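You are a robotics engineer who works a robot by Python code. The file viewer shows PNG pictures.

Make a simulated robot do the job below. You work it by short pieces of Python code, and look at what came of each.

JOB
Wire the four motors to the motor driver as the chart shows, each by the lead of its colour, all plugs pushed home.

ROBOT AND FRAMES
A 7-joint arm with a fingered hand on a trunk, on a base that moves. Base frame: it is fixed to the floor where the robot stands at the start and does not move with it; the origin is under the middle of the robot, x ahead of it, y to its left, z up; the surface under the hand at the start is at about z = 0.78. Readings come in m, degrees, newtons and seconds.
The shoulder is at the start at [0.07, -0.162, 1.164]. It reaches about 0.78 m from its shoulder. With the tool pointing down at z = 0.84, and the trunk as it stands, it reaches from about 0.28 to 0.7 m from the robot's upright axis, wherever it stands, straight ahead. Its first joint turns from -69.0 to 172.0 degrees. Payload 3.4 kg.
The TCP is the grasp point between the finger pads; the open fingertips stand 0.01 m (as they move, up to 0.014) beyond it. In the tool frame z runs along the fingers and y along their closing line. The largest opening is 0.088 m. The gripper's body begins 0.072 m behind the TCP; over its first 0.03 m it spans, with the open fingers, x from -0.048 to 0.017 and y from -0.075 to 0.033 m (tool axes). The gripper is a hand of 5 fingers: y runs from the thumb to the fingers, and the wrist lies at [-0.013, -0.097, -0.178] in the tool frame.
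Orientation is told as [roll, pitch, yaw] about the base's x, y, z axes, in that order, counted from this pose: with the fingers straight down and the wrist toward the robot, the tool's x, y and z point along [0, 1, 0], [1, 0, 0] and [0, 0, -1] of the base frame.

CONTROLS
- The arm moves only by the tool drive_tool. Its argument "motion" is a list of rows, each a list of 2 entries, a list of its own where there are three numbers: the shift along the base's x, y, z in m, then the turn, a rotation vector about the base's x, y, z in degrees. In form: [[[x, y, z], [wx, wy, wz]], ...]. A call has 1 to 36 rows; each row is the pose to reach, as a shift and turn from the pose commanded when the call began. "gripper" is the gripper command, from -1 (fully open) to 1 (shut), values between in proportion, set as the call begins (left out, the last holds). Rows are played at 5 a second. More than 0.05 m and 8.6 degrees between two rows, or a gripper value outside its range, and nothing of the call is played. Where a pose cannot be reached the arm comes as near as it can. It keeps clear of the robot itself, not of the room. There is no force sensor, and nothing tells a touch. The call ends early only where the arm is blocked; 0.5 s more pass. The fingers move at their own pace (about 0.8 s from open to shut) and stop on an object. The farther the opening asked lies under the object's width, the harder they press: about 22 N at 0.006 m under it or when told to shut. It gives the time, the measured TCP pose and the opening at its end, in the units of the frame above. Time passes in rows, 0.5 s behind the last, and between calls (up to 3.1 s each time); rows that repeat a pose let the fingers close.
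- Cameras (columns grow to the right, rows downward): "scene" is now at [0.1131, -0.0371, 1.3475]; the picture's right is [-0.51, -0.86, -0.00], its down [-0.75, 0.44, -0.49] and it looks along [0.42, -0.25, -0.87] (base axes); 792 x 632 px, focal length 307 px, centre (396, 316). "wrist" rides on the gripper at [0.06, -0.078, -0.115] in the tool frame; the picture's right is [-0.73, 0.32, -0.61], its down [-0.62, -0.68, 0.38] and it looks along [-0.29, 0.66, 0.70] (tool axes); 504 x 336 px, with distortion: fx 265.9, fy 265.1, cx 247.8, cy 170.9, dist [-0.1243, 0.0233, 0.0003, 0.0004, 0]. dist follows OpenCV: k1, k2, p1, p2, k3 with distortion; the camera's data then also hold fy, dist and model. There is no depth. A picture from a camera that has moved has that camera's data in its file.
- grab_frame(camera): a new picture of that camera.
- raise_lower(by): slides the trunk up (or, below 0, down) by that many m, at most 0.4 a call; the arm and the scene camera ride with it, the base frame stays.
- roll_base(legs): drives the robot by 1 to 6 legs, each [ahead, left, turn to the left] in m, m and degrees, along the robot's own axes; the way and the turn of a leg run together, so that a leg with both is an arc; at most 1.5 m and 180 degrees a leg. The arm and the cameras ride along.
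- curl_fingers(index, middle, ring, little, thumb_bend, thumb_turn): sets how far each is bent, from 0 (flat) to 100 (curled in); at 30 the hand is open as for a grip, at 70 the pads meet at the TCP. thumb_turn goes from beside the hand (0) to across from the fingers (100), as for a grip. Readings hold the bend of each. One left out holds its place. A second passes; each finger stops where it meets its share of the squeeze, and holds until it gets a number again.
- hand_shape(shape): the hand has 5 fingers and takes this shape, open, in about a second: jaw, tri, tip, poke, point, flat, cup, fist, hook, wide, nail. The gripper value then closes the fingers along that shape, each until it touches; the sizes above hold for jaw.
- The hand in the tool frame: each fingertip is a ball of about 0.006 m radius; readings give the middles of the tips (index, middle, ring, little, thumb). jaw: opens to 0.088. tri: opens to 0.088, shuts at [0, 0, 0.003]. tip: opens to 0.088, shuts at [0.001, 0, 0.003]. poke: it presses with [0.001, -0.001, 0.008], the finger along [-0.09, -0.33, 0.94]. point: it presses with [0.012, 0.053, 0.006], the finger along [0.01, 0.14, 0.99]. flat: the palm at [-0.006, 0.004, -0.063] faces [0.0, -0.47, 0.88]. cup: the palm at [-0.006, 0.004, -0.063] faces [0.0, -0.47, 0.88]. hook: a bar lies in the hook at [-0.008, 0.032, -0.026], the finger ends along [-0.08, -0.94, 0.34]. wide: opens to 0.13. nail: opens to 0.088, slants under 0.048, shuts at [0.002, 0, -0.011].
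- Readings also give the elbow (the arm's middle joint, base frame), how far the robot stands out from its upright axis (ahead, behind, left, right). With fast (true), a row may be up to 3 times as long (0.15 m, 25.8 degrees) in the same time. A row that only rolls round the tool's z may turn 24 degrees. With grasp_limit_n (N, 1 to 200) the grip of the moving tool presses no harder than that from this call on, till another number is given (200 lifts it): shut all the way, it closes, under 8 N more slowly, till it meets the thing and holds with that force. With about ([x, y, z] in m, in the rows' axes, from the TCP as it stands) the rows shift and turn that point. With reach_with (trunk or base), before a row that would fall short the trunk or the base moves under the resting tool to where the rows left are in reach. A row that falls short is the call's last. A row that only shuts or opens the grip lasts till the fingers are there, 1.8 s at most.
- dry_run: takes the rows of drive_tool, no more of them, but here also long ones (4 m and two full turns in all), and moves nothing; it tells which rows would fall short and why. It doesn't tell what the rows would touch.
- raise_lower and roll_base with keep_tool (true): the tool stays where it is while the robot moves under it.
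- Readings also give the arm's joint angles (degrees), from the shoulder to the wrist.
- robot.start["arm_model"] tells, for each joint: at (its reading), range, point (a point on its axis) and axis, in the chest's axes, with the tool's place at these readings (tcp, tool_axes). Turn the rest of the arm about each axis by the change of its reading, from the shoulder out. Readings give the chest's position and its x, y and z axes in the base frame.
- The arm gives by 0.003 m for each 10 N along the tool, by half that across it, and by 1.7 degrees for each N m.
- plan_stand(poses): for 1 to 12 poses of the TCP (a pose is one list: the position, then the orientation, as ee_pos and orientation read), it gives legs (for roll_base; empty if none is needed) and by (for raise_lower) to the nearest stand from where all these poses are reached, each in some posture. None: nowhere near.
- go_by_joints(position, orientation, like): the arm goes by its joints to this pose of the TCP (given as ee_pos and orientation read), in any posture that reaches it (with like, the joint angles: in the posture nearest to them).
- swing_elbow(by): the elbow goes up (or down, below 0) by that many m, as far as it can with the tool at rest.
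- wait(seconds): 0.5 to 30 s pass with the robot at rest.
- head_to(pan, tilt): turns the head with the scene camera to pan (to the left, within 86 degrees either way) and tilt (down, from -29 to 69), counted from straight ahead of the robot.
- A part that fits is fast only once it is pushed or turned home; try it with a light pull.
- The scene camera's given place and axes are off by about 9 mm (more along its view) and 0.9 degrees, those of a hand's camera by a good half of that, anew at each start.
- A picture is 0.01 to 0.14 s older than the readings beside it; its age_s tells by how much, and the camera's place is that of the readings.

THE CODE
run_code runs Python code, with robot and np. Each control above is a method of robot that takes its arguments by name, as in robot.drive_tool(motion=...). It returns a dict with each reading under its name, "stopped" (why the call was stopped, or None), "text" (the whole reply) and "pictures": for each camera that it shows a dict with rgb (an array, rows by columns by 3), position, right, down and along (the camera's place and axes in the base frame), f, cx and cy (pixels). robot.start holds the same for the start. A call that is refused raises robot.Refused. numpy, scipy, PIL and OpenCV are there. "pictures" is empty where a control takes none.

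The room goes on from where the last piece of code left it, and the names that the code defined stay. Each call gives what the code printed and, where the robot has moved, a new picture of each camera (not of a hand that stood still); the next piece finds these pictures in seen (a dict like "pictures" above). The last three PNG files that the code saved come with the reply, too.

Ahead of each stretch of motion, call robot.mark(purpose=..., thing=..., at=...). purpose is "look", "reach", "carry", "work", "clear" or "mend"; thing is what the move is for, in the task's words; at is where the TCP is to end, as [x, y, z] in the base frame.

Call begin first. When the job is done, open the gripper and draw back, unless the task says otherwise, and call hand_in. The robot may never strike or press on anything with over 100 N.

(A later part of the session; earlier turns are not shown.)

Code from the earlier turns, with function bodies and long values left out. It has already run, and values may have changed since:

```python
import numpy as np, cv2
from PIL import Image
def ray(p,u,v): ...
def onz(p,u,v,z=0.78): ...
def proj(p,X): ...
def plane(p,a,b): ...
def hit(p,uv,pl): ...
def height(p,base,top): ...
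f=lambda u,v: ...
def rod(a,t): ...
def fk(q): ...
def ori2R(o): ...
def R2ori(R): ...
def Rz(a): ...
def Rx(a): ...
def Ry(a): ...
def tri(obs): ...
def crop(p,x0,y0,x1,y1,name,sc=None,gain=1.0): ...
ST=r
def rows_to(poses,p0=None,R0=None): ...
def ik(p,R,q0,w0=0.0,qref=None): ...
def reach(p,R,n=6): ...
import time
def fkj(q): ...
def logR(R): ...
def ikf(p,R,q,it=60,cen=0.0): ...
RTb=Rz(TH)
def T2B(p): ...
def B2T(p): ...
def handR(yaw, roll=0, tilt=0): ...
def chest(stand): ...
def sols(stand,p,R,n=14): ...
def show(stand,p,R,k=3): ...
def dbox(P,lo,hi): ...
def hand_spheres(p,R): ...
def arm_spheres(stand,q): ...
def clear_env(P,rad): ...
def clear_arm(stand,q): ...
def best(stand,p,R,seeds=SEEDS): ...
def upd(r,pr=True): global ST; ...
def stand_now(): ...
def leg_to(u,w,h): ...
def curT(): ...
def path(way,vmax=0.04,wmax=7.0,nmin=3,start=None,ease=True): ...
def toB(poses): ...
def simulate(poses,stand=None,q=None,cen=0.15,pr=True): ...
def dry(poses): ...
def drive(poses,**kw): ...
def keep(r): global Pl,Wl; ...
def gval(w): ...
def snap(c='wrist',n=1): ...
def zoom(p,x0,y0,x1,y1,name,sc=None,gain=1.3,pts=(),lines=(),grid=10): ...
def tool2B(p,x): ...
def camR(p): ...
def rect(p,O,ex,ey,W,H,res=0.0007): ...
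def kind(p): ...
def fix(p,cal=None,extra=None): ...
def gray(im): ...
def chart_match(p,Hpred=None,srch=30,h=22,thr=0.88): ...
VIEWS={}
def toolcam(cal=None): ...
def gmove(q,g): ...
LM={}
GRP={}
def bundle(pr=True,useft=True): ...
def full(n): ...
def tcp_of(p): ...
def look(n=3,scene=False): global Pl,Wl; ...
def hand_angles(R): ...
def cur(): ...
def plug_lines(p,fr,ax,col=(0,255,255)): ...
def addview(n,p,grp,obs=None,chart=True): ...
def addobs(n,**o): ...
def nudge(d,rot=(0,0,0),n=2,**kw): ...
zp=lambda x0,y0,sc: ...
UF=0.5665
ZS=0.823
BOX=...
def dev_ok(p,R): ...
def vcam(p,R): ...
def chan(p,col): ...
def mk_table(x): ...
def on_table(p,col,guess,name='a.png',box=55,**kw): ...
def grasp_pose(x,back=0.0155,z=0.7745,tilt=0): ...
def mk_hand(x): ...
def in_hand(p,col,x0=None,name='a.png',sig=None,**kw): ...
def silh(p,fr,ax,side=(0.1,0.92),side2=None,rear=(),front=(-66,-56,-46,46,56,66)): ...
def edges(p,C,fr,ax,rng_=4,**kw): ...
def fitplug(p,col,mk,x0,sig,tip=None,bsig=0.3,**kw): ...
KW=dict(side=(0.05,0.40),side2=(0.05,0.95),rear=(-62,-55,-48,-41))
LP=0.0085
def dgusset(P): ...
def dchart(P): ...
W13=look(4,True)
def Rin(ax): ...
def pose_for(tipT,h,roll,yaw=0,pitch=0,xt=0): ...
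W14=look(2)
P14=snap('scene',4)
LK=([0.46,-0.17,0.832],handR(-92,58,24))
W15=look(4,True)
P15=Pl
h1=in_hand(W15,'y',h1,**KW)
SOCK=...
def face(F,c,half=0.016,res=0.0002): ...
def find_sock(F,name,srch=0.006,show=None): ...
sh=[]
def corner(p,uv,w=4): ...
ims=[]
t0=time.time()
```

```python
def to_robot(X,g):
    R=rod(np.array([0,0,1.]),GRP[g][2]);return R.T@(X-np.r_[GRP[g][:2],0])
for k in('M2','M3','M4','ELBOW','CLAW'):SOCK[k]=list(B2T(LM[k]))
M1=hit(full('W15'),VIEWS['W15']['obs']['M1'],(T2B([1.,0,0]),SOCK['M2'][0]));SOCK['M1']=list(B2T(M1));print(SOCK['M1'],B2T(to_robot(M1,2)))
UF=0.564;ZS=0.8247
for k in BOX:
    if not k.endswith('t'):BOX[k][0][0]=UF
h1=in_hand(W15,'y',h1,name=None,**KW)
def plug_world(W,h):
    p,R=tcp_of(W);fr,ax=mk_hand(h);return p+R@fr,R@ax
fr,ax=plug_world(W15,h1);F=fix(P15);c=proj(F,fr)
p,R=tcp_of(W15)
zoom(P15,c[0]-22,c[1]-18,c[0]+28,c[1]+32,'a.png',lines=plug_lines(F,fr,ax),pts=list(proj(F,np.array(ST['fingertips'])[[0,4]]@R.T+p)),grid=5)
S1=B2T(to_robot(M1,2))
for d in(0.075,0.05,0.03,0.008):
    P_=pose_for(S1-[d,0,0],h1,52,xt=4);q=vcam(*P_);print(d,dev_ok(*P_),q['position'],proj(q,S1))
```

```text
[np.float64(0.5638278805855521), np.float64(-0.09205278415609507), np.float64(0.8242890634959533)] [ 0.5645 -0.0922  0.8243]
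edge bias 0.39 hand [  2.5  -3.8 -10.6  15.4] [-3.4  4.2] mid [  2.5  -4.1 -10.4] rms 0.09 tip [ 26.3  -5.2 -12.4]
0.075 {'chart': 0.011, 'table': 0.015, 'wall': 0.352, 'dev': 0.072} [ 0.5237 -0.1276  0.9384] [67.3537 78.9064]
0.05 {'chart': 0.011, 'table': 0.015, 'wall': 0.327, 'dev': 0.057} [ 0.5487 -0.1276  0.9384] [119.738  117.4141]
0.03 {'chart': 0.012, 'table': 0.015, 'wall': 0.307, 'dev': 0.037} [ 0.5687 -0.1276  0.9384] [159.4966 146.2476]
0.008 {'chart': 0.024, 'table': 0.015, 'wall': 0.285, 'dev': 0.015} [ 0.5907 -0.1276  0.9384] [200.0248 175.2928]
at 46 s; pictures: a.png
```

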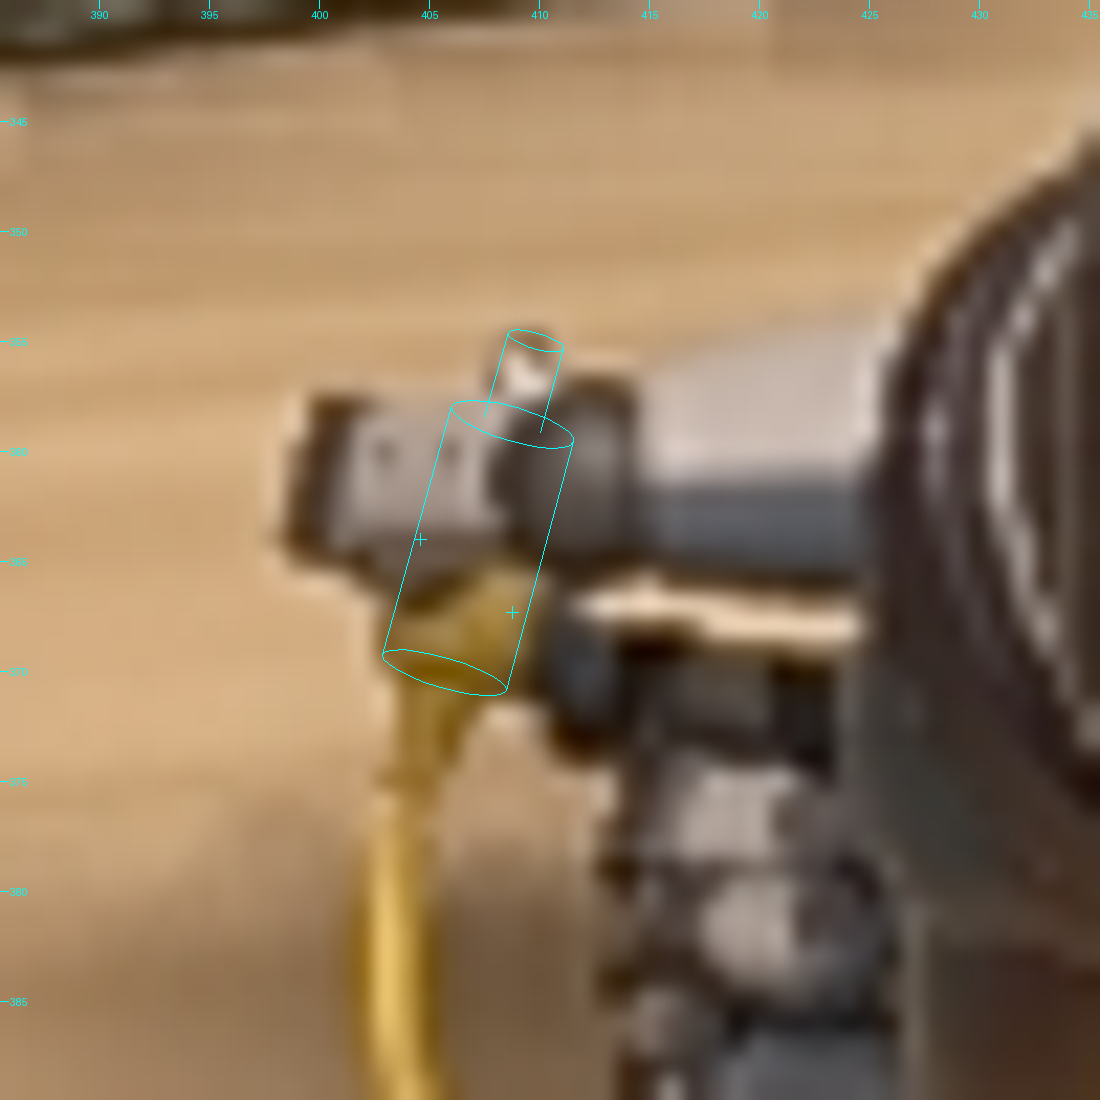

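```python
def where(W,h,S):
    fr,ax=plug_world(W,h);fr=B2T(fr);ax=B2T(ax);tip=fr+LP*ax
    print('tip-S mm',((tip-S)*1000).round(1),'yaw %.1f pitch %.1f'%(np.degrees(np.arctan2(ax[1],ax[0])),np.degrees(np.arcsin(ax[2]))));return tip,ax
ps=path([pose_for(S1-[0.045,0.018,-0.002],h1,54,xt=9),pose_for(S1-[0.015,0,0],h1,52,xt=4)],vmax=0.02,wmax=5);simulate(ps);dry(ps)
r=drive(ps);W16=look(4,True);h1=in_hand(W16,'y',h1,**KW);where(W16,h1,S1)
```

```text
sim n 8 err 0.0000 marg 21 {'a_chart': 0.024, 'a_table': 0.168, 'a_wall': 0.333, 'a_dev': 0.093, 'a_self': 0.054, 'h_chart': 0.012, 'h_table': 0.015, 'h_wall': 0.292, 'h_dev': 0.022} q [  74.   21. -101.   72.  -87.   60.  -39.]
dry: every row is in reach
t 47.7 stop None T [ 0.5225 -0.0848  0.8151] ori [-4.2, 51.7, -87.9] w 0.0048 q [71.5, 20.9, -95.3, 71.9, -91.7, 63.2, -38.5] elbT [ 0.345 -0.346  1.081] base [0.0093, -0.1024, 7.2] chest 1.1789
tcpT [ 0.5226 -0.0855  0.8154] hand [-91.84  51.83  -2.61]
edge bias 0.42 hand [  2.5  -3.8 -10.6  15.2] [-7.   8.7] mid [  2.5  -4.1 -10.4] rms 0.23 tip [ 25.7  -6.7 -14.2]
tip-S mm [-15.8  -1.2   3.9] yaw -4.4 pitch 8.2
at 48 s; pictures: scene, wrist, a.png
```

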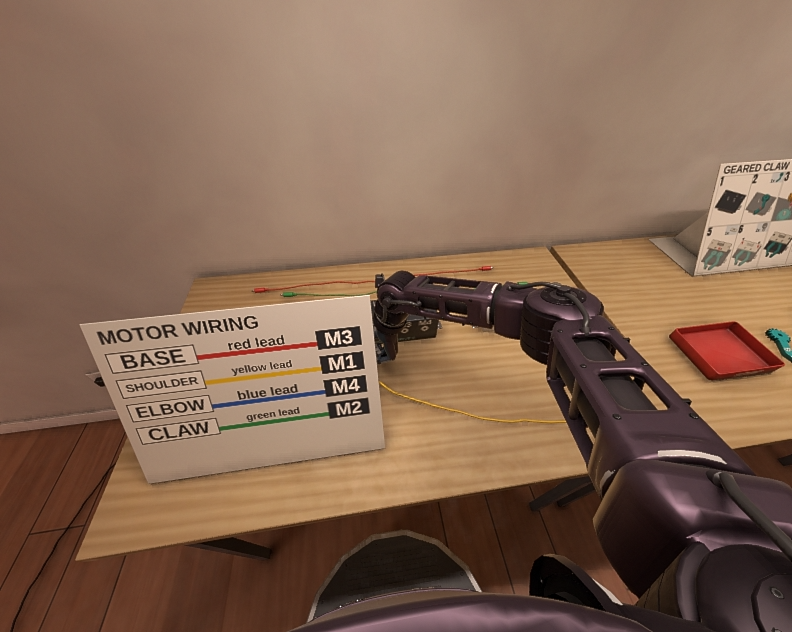

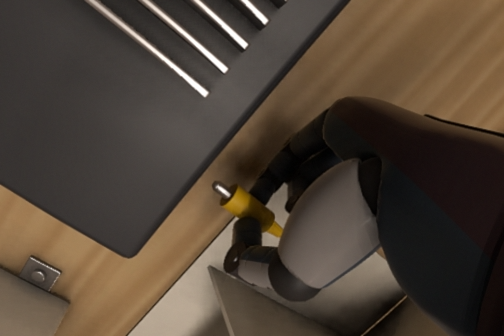

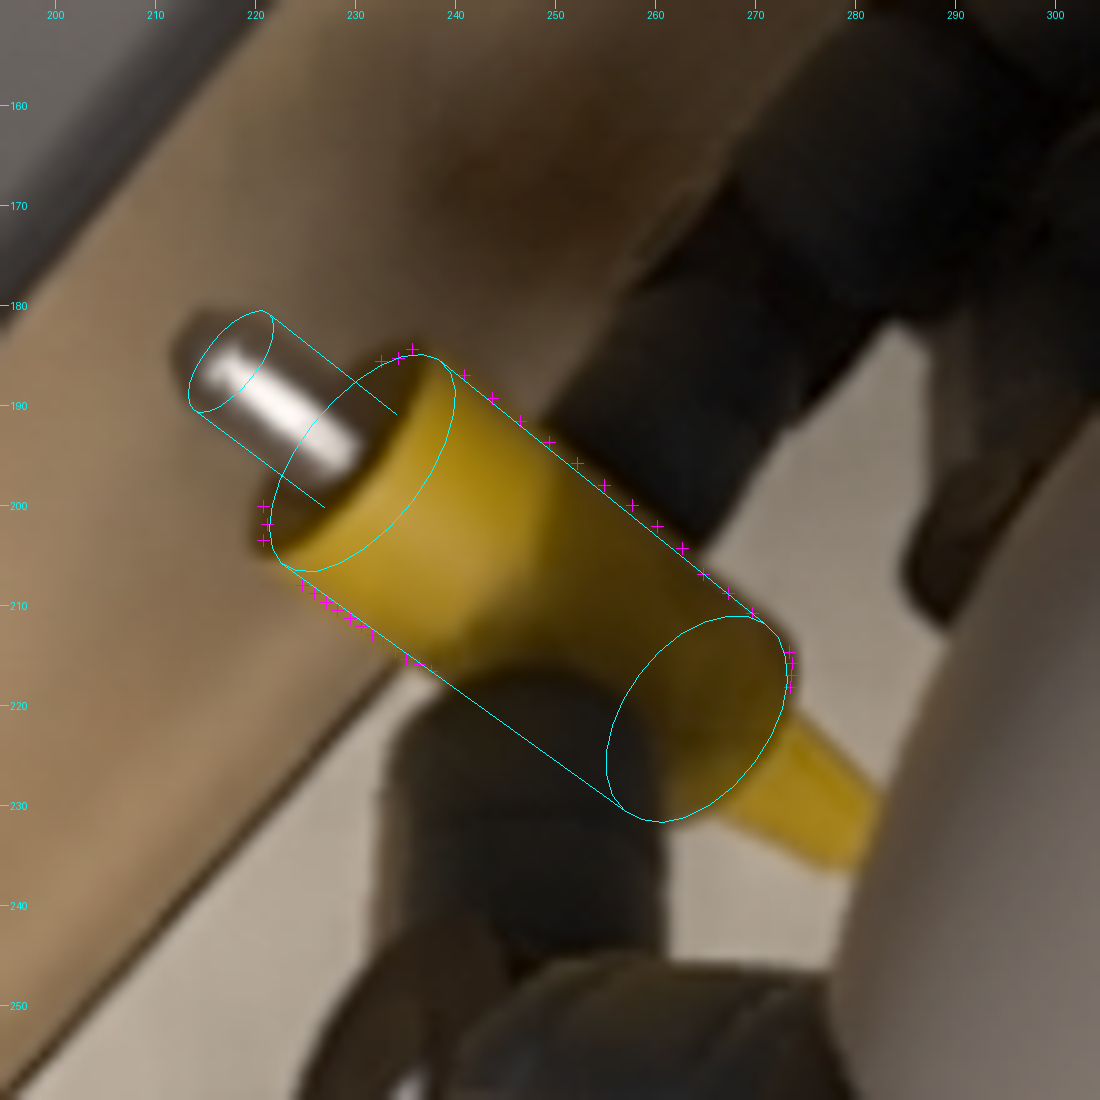

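```python
def pins(Ws,hs,name='a.png',box=(203,170,243,210),sc=14):
    ims=[];tc=toolcam()
    for W,h in zip(Ws,hs):
        zoom(W,*box,'t.png',sc=sc,grid=5,gain=1.6,pts=[proj(tc,mk_hand(h)[0]+LP*mk_hand(h)[1])],lines=plug_lines(tc,*mk_hand(h))[2:3]+plug_lines(tc,*mk_hand(h))[5:]);ims.append(np.array(Image.open('t.png')))
    import os;os.remove('t.png');Image.fromarray(np.hstack(ims)).save(name)
h15=in_hand(W15,'y',h1,name=None,**KW);print(proj(toolcam(),mk_hand(h15)[0]+LP*mk_hand(h15)[1]))
h16=in_hand(W16,'y',h15,name='b.png',tip=np.array([215.6,184.7]),front=(),**KW);where(W16,h16,S1)
pins([W15,W16],[h15,h16])
```

```text
edge bias 0.39 hand [  2.5  -3.8 -10.7  15.4] [-3.6  4.5] mid [  2.5  -4.1 -10.4] rms 0.09 tip [ 26.3  -5.4 -12.6]
[215.8371 184.0281]
edge bias 0.42 hand [  2.5  -3.9 -10.7  15.5] [-4.7  5.3] mid [  2.5  -4.1 -10.4] rms 0.23 tip [ 26.3  -5.8 -12.9]
tip-S mm [-15.3  -0.7   2.4] yaw -3.2 pitch 4.3
at 48 s; pictures: b.png, a.png
```

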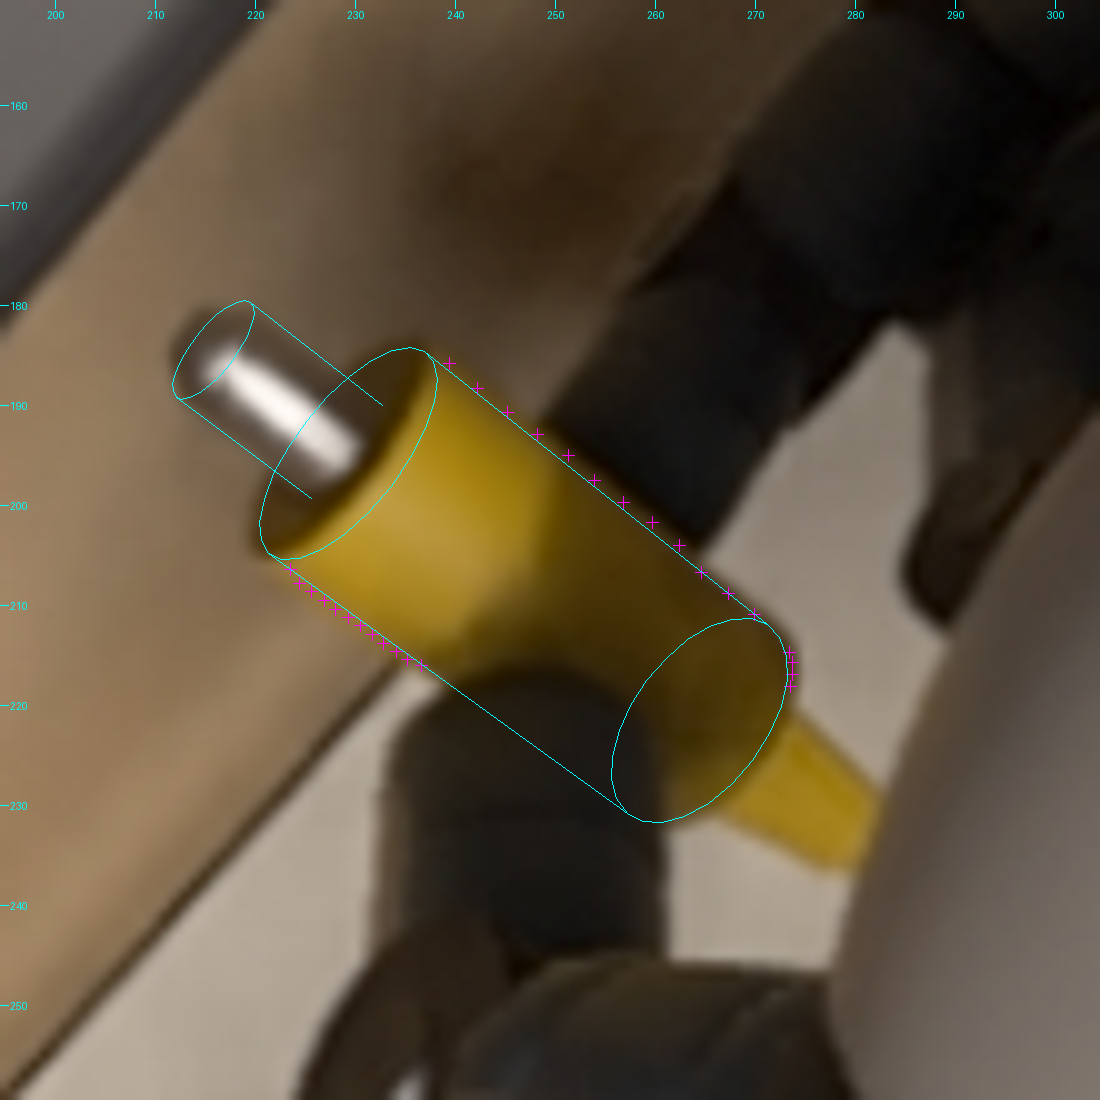

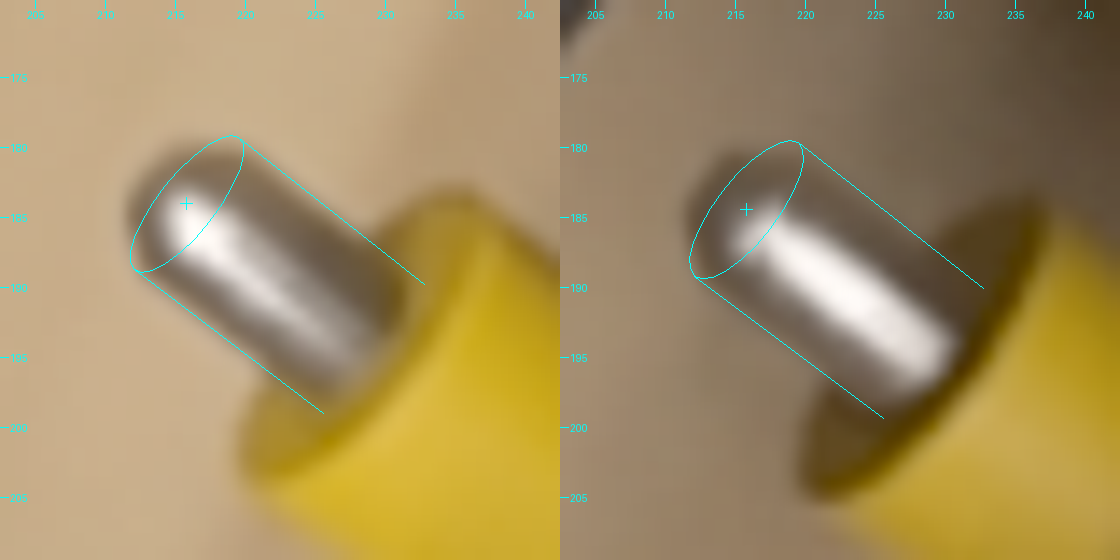

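```python
robot.mark(purpose="work",thing="push the yellow plug into M1",at=list(map(float,T2B(pose_for(S1+[LP,0,0],h16,52,xt=7)[0]))))
def line(poses): return poses
ps=[pose_for(S1+[d,0,0],h16,52,xt=x_) for d,x_ in[(-0.011,3),(-0.006,2),(-0.003,2),(0.0,2),(0.0035,2)]]
r=drive(ps);print(r['fingertips']);W17=look(4);where(W17,h16,S1)
tc=toolcam();zoom(W17,195,150,305,260,'a.png',lines=plug_lines(tc,*mk_hand(h16)),gain=1.8)
```

```text
t 49.0 stop None T [ 0.5394 -0.0865  0.8132] ori [-9.2, 51.7, -90.1] w 0.0043 q [71.3, 16.5, -93.2, 60.1, -86.1, 67.6, -48.7] elbT [ 0.349 -0.324  1.081] base [0.0092, -0.1024, 7.2] chest 1.1804
[[0.0028, 0.005, -0.01], [-0.0063, -0.0019, -0.0495], [-0.0204, -0.0045, -0.0549], [-0.031, -0.0047, -0.0589], [0.0004, -0.0128, -0.0117]]
tcpT [ 0.5398 -0.0872  0.8135] hand [-90.04  52.06  -5.74]
tip-S mm [ 2.7 -1.7 -0.9] yaw -1.4 pitch 1.2
at 49 s; pictures: scene, wrist, a.png
```

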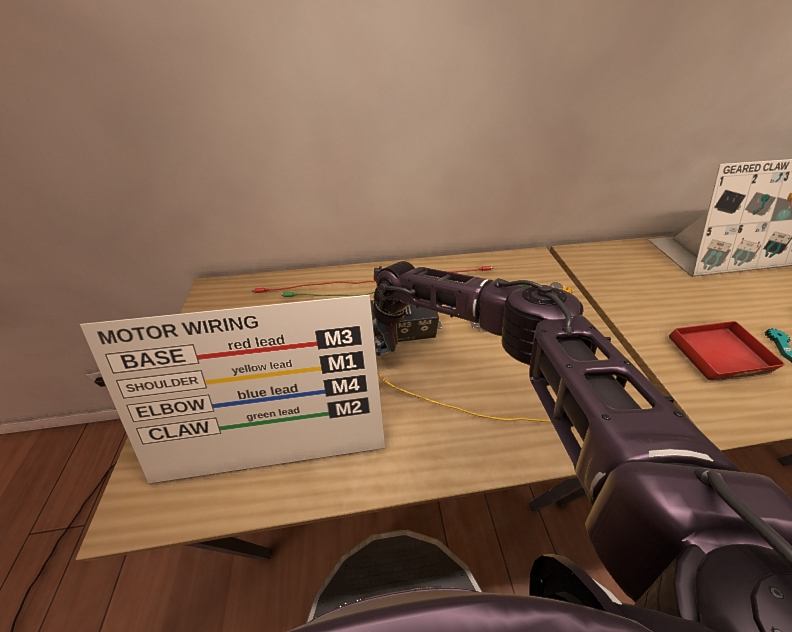

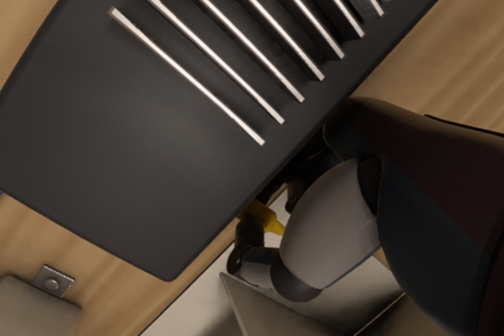

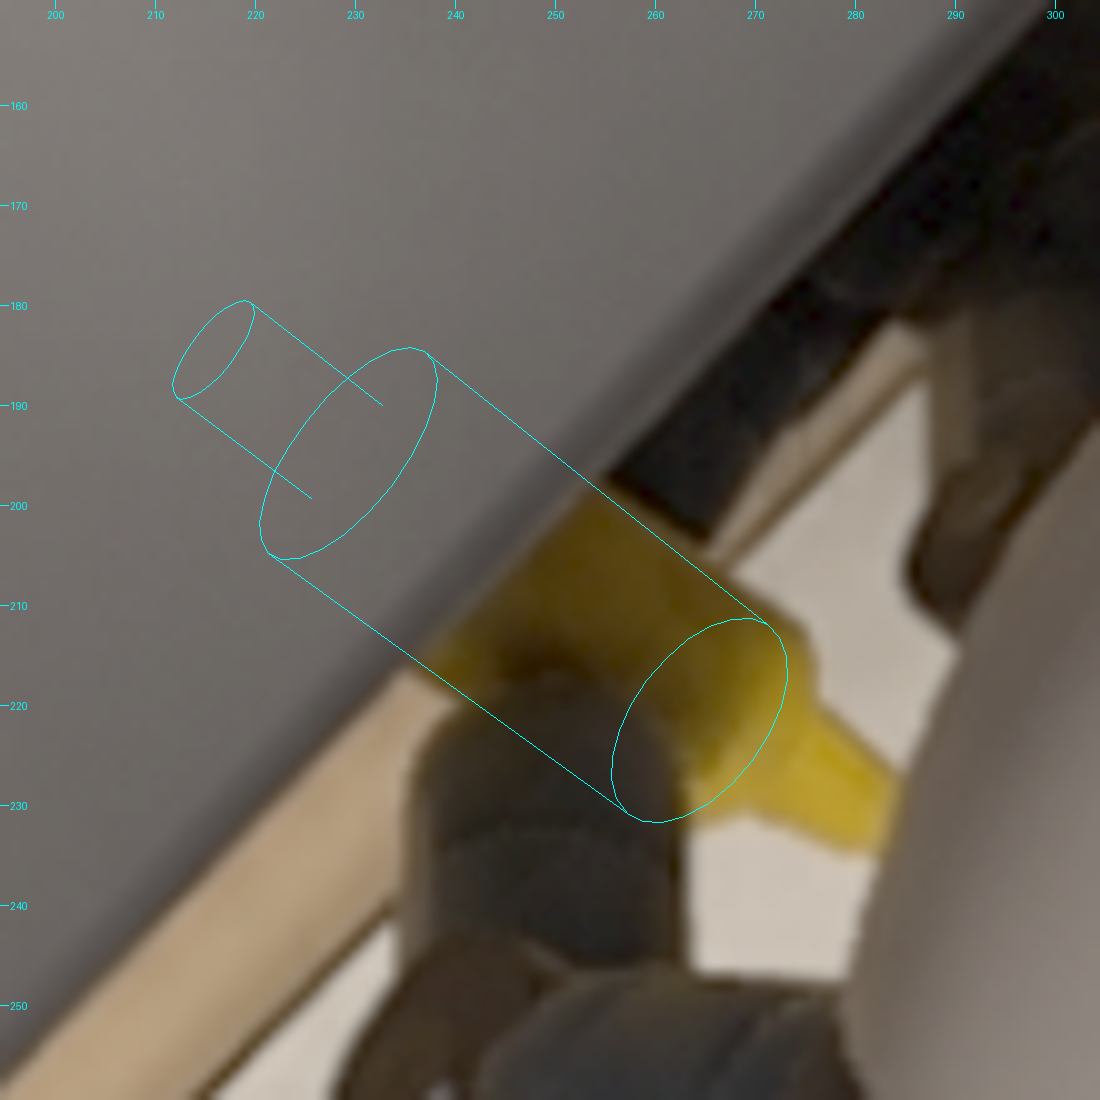

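```python
ps=[pose_for(S1+[d,0,0],h16,52,xt=x_) for d,x_ in[(0.0045,3),(0.0065,4.5),(0.0085,6),(0.0105,7)]]
r=drive(ps);print(r['fingertips']);W18=look(4);where(W18,h16,S1)
tc=toolcam();F=fix(W18);zoom(W18,205,160,315,270,'a.png',lines=plug_lines(tc,*mk_hand(h16))+plug_lines(F,T2B(S1),T2B([1,0,0]),(255,0,255)),gain=1.8)
```

```text
t 50.3 stop None T [ 0.5474 -0.0838  0.8159] ori [-4.3, 51.3, -90.3] w 0.0042 q [71.7, 17.2, -94.3, 63.2, -89.7, 64.2, -41.6] elbT [ 0.348 -0.328  1.082] base [0.0092, -0.1024, 7.2] chest 1.1803
[[0.003, 0.0062, -0.0089], [-0.0063, -0.0019, -0.0495], [-0.0204, -0.0045, -0.0549], [-0.031, -0.0047, -0.0589], [0.0, -0.0144, -0.0108]]
tcpT [ 0.546  -0.0851  0.8149] hand [-94.26  51.49  -2.67]
tip-S mm [ 7.9 -1.4  2. ] yaw -5.5 pitch 4.3
at 50 s; pictures: scene, wrist, a.png
```

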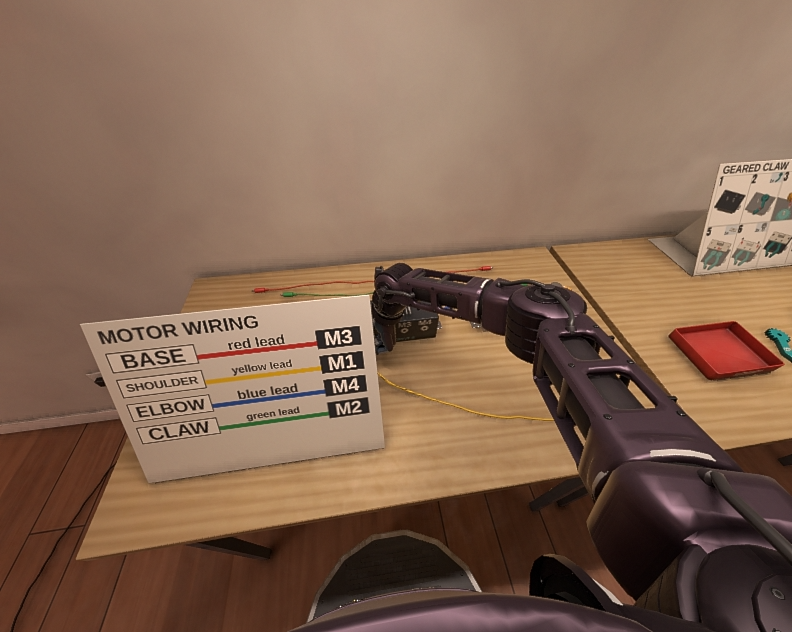

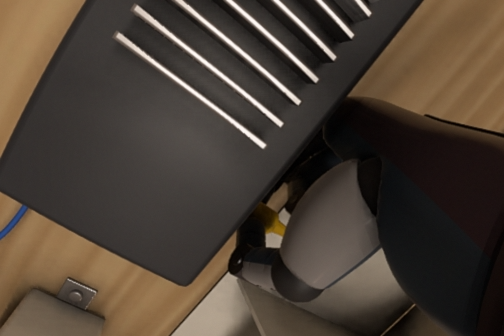

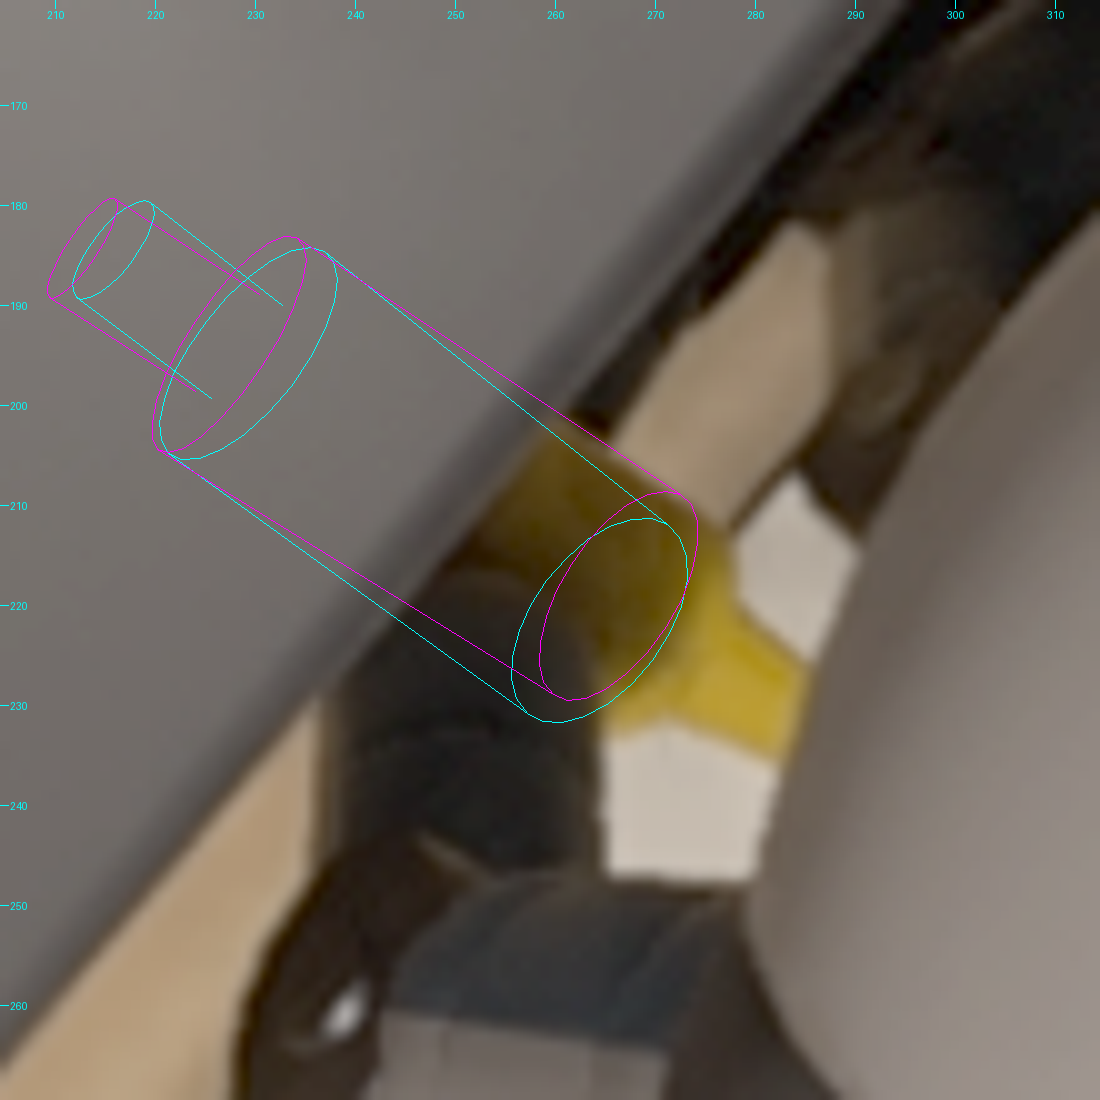

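```python
def seated(W,col,S,name='a.png',x0=(-0.001,0,0),sig=(0.004,4,0.5),**kw):
    F=fix(W)
    def mk(x):
        ax=Rz(x[1])@Ry(-x[2])@np.array([1.,0,0]);return T2B(np.array(S)+x[0]*ax),T2B(ax)
    x,E,rms=fitplug(F,col,mk,np.array(x0,float),list(sig),**kw);c=proj(F,mk(x)[0]-0.015*mk(x)[1])
    if name:zoom(W,c[0]-50,c[1]-50,c[0]+50,c[1]+50,name,lines=plug_lines(F,*mk(x)),pts=[(*e,(255,0,255)) for e in E],gain=1.8)
    print('gap mm %.1f yaw %.1f pitch %.1f rms %.2f'%(-x[0]*1000,x[1],x[2],rms));return x
KS=dict(side=(0.97,0.99),side2=(0.75,0.95),rear=(-66,-58,-50,-42,42,48),front=())
seated(W17,'y',S1,name=None,x0=(-0.006,0,0),**KS);seated(W18,'y',S1,name=None,**KS)
ps=[pose_for(S1+[d,0.0003,-0.0005],h16,52,xt=x_) for d,x_ in[(0.0085,9),(0.010,11),(0.0115,12)]]
r=drive(ps);print(r['fingertips']);W19=look(4);where(W19,h16,S1);seated(W19,'y',S1,**KS)
```

```text
edge bias -0.29 gap mm 6.4 yaw 4.3 pitch 0.1 rms 0.17
edge bias -0.07 gap mm 2.9 yaw -1.0 pitch 0.0 rms 0.18
t 51.2 stop None T [ 0.5501 -0.0851  0.8164] ori [0.8, 51.4, -89.8] w 0.0042 q [71.9, 18.7, -95.7, 67.7, -94.1, 60.8, -33.8] elbT [ 0.346 -0.337  1.082] base [0.0092, -0.1024, 7.2] chest 1.1787
[[0.003, 0.0062, -0.0089], [-0.0063, -0.0019, -0.0495], [-0.0204, -0.0045, -0.0549], [-0.031, -0.0047, -0.0589], [0.0, -0.0144, -0.0108]]
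tcpT [ 0.5492 -0.0863  0.815 ] hand [-97.82  51.45   0.52]
tip-S mm [ 9.8 -4.1  3.5] yaw -9.1 pitch 7.5
edge bias -0.14 gap mm 1.6 yaw 2.3 pitch 0.1 rms 0.24
at 51 s; pictures: scene, wrist, a.png
```

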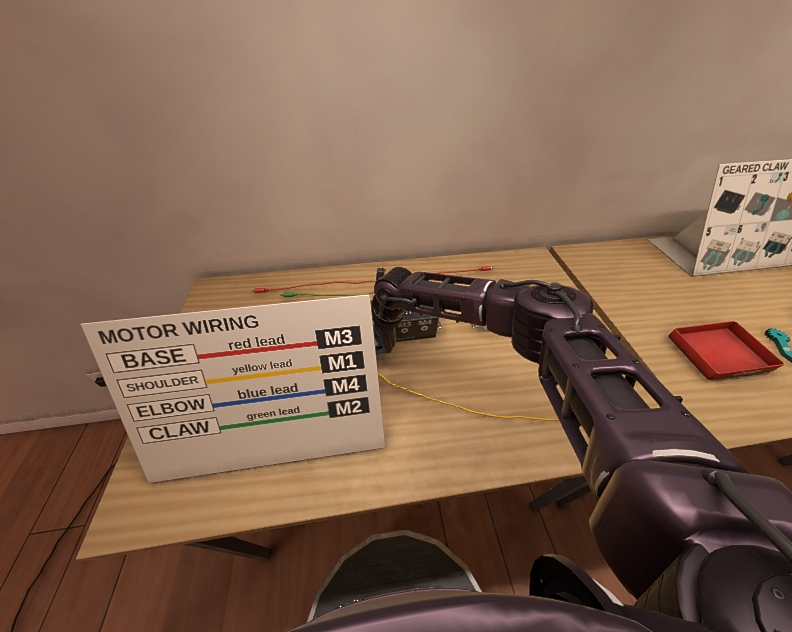

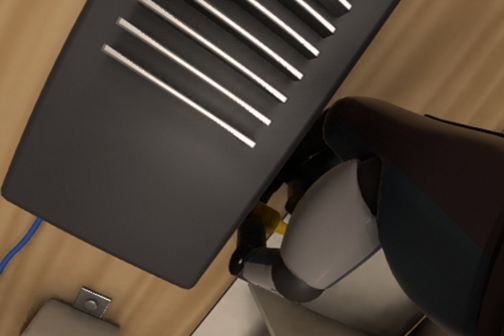

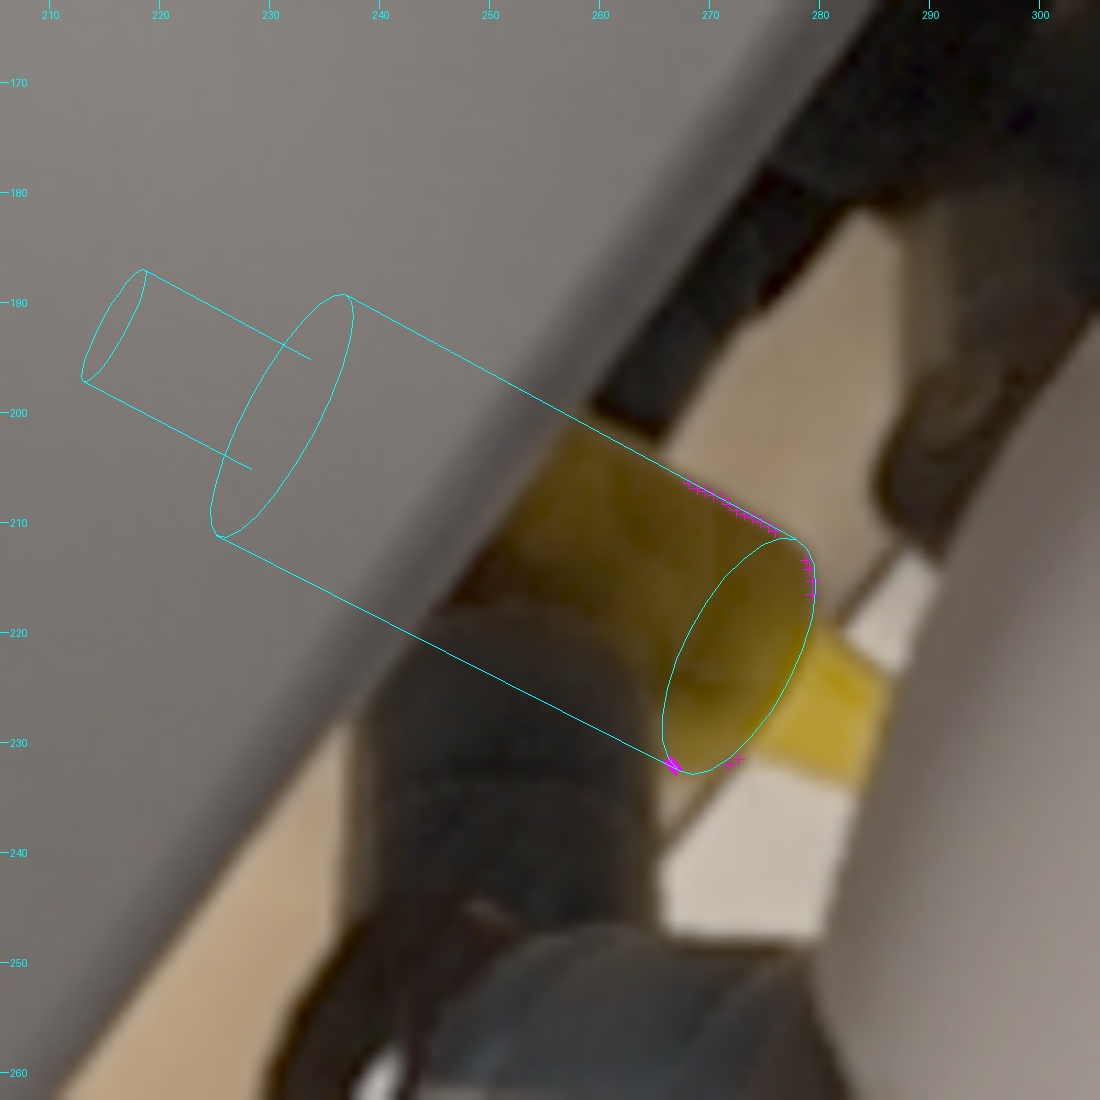

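```python
r=nudge([0.003,0.0008,0],n=2);print(r['fingertips']);W20=look(4);where(W20,h16,S1);seated(W20,'y',S1,**KS)
```

```text
t 52.0 stop None T [ 0.5516 -0.0844  0.8152] ori [0.6, 51.4, -90.6] w 0.0041 q [71.9, 18.2, -95.5, 66.6, -93.8, 60.9, -34.0] elbT [ 0.349 -0.333  1.08 ] base [0.0092, -0.1024, 7.1] chest 1.1792
[[0.003, 0.0062, -0.0089], [-0.0063, -0.0019, -0.0495], [-0.0204, -0.0045, -0.0549], [-0.031, -0.0047, -0.0589], [-0.0019, -0.0125, -0.0117]]
tcpT [ 0.5519 -0.0857  0.8145] hand [-98.36  51.36   0.47]
tip-S mm [12.4 -3.7  3. ] yaw -9.6 pitch 7.4
edge bias -0.04 gap mm 0.7 yaw 1.3 pitch 0.1 rms 0.12
at 52 s; pictures: scene, wrist, a.png
```

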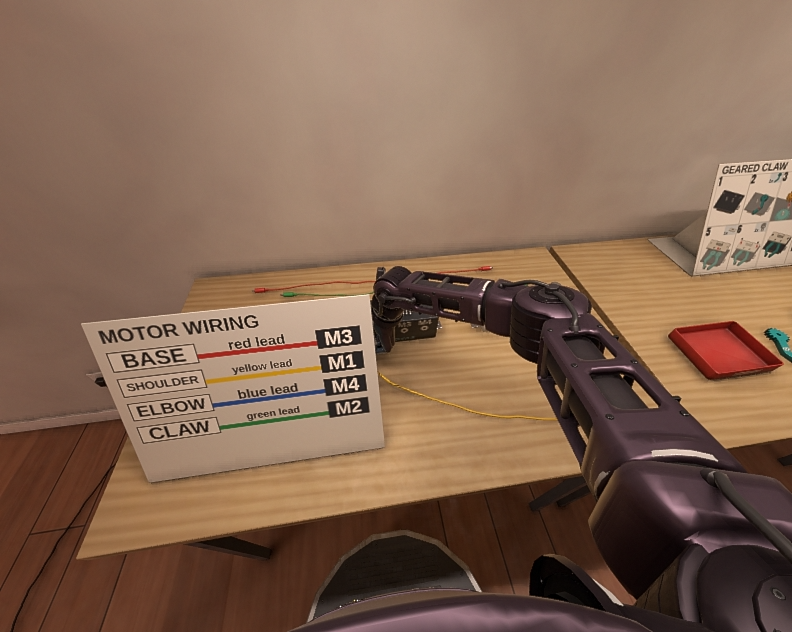

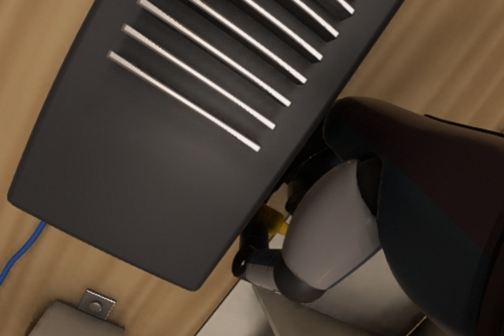

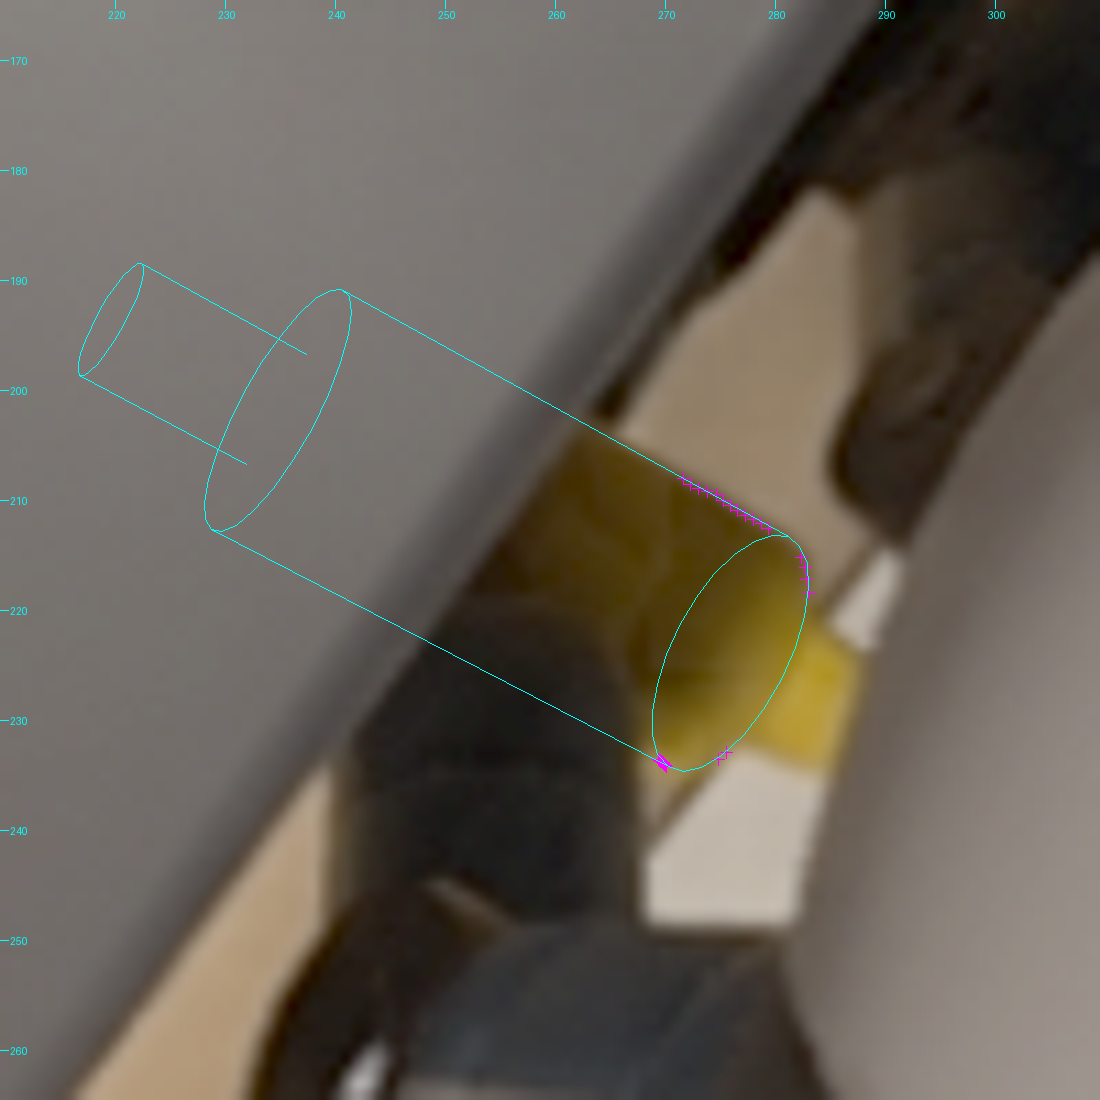

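```python
r=nudge([0.0025,0,0],n=2);print(r['fingertips']);W21=look(4);where(W21,h16,S1);seated(W21,'y',S1,**KS)
```

```text
t 52.7 stop None T [ 0.5542 -0.0842  0.8138] ori [0.8, 51.4, -90.4] w 0.0045 q [71.9, 17.9, -95.4, 65.9, -93.7, 60.9, -34.5] elbT [ 0.347 -0.333  1.083] base [0.0092, -0.1024, 7.2] chest 1.1792
[[0.003, 0.0062, -0.0089], [-0.0063, -0.0019, -0.0495], [-0.0204, -0.0045, -0.0549], [-0.031, -0.0047, -0.0589], [-0.0011, -0.0132, -0.0119]]
tcpT [ 0.553  -0.0861  0.8153] hand [-98.37  51.4    0.51]
tip-S mm [13.5 -4.2  3.8] yaw -9.6 pitch 7.5
edge bias 0.35 gap mm 1.5 yaw 1.7 pitch 0.0 rms 0.17
at 53 s; pictures: scene, wrist, a.png
```

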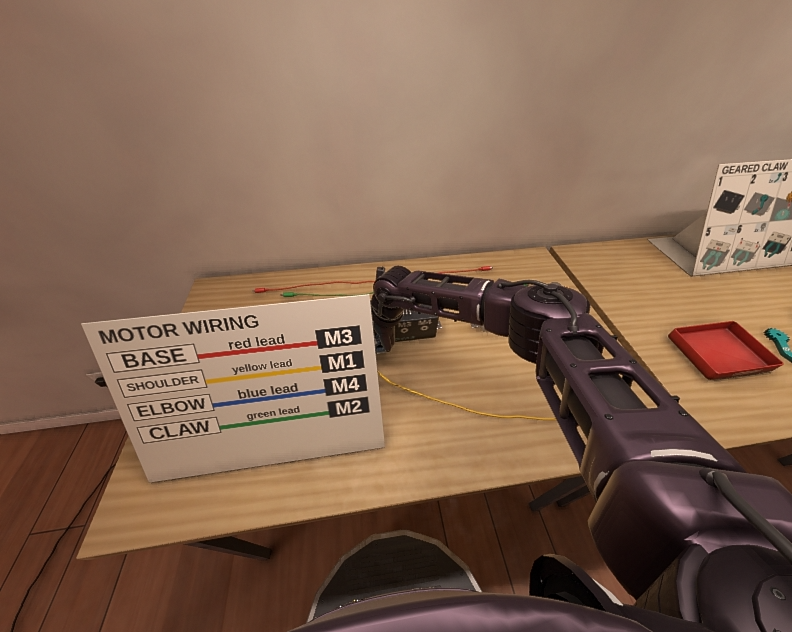

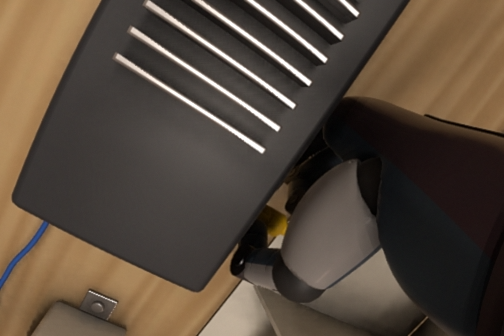

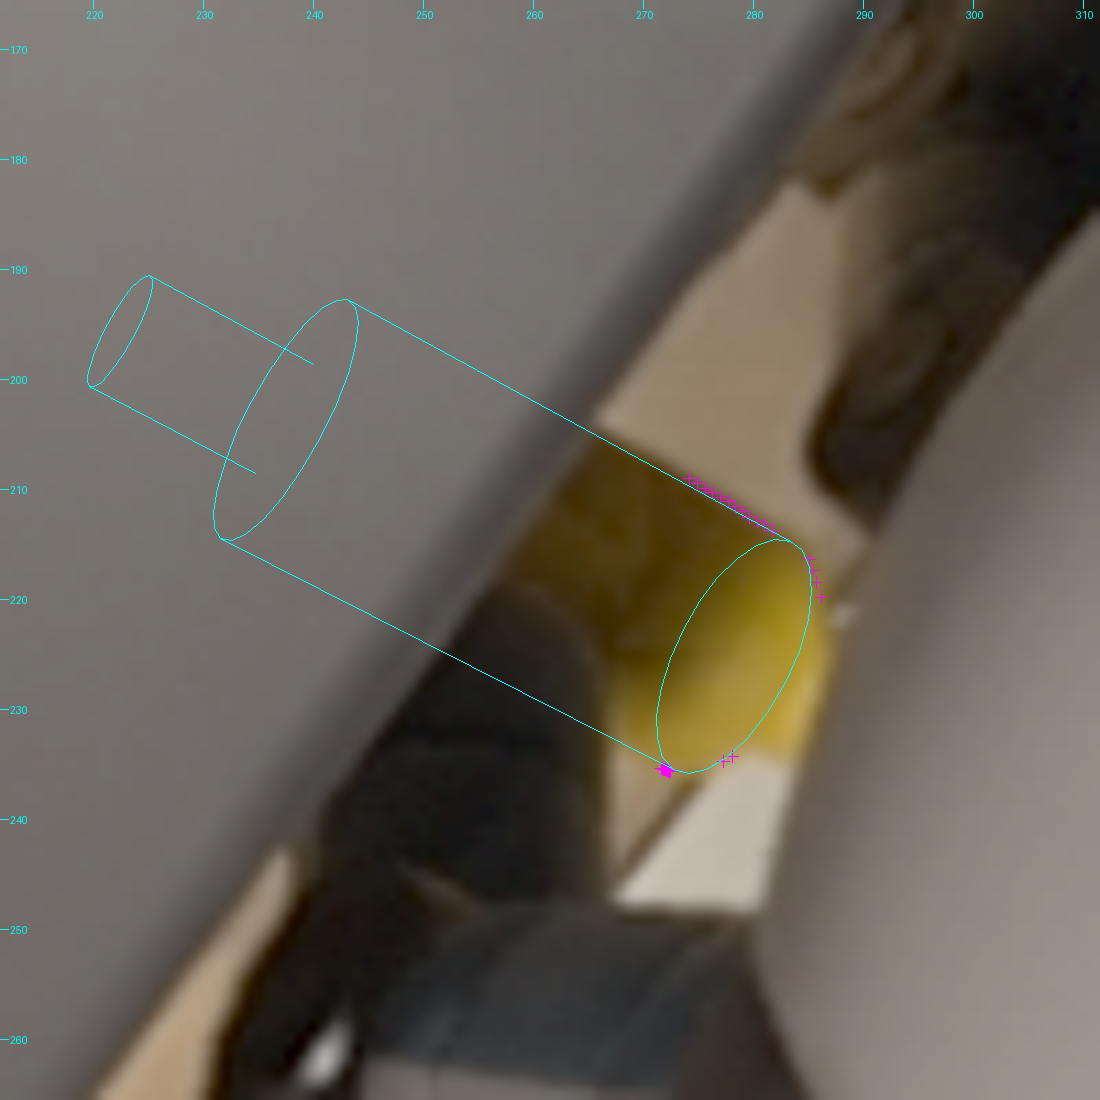

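```python
p0,R0=curT()
tgt=(p0+np.array([-0.03,-0.05,0.035]),handR(-90,50,12))
robot.mark(purpose="clear",thing="yellow plug in M1",at=list(map(float,T2B(tgt[0]))))
ps=[(p0+[-0.003,0,0],R0)]*2+path([(p0+[-0.006,0,0]-0.022*R0[:,2],R0),tgt],vmax=0.02,start=(p0+[-0.003,0,0],R0));simulate(ps);print(vcam(*tgt)['position'])
r=drive(ps,gripper=gval(0.026));print(r['fingertips']);W22=look(4,True)
seated(W22,'y',S1,side=(0.05,0.95),side2=(0.05,0.95),rear=(-62,-55,-48,48,55,62),front=())
```

```text
sim n 8 err 0.0000 marg 22 {'a_chart': 0.032, 'a_table': 0.172, 'a_wall': 0.326, 'a_dev': 0.092, 'a_self': 0.05, 'h_chart': 0.035, 'h_table': 0.016, 'h_wall': 0.278, 'h_dev': 0.003} q [  78.   33. -102.   91. -104.   57.  -19.]
[ 0.5552 -0.1786  0.9839]
t 54.7 stop None T [ 0.53   -0.1342  0.8487] ori [12.4, 50.3, -82.3] w 0.0262 q [77.0, 32.4, -99.3, 90.3, -104.3, 58.2, -20.3] elbT [ 0.334 -0.404  1.116] base [0.0092, -0.1024, 7.2] chest 1.1794
[[0.0026, 0.0178, -0.0113], [-0.007, -0.0032, -0.0399], [-0.0213, -0.0067, -0.0471], [-0.0308, -0.0072, -0.0534], [0.0012, -0.0201, -0.0121]]
tcpT [ 0.5283 -0.1348  0.849 ] hand [-99.11  50.99   7.83]
edge bias 0.37 gap mm 1.5 yaw 0.9 pitch 0.0 rms 0.08
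at 55 s; pictures: scene, wrist, a.png
```

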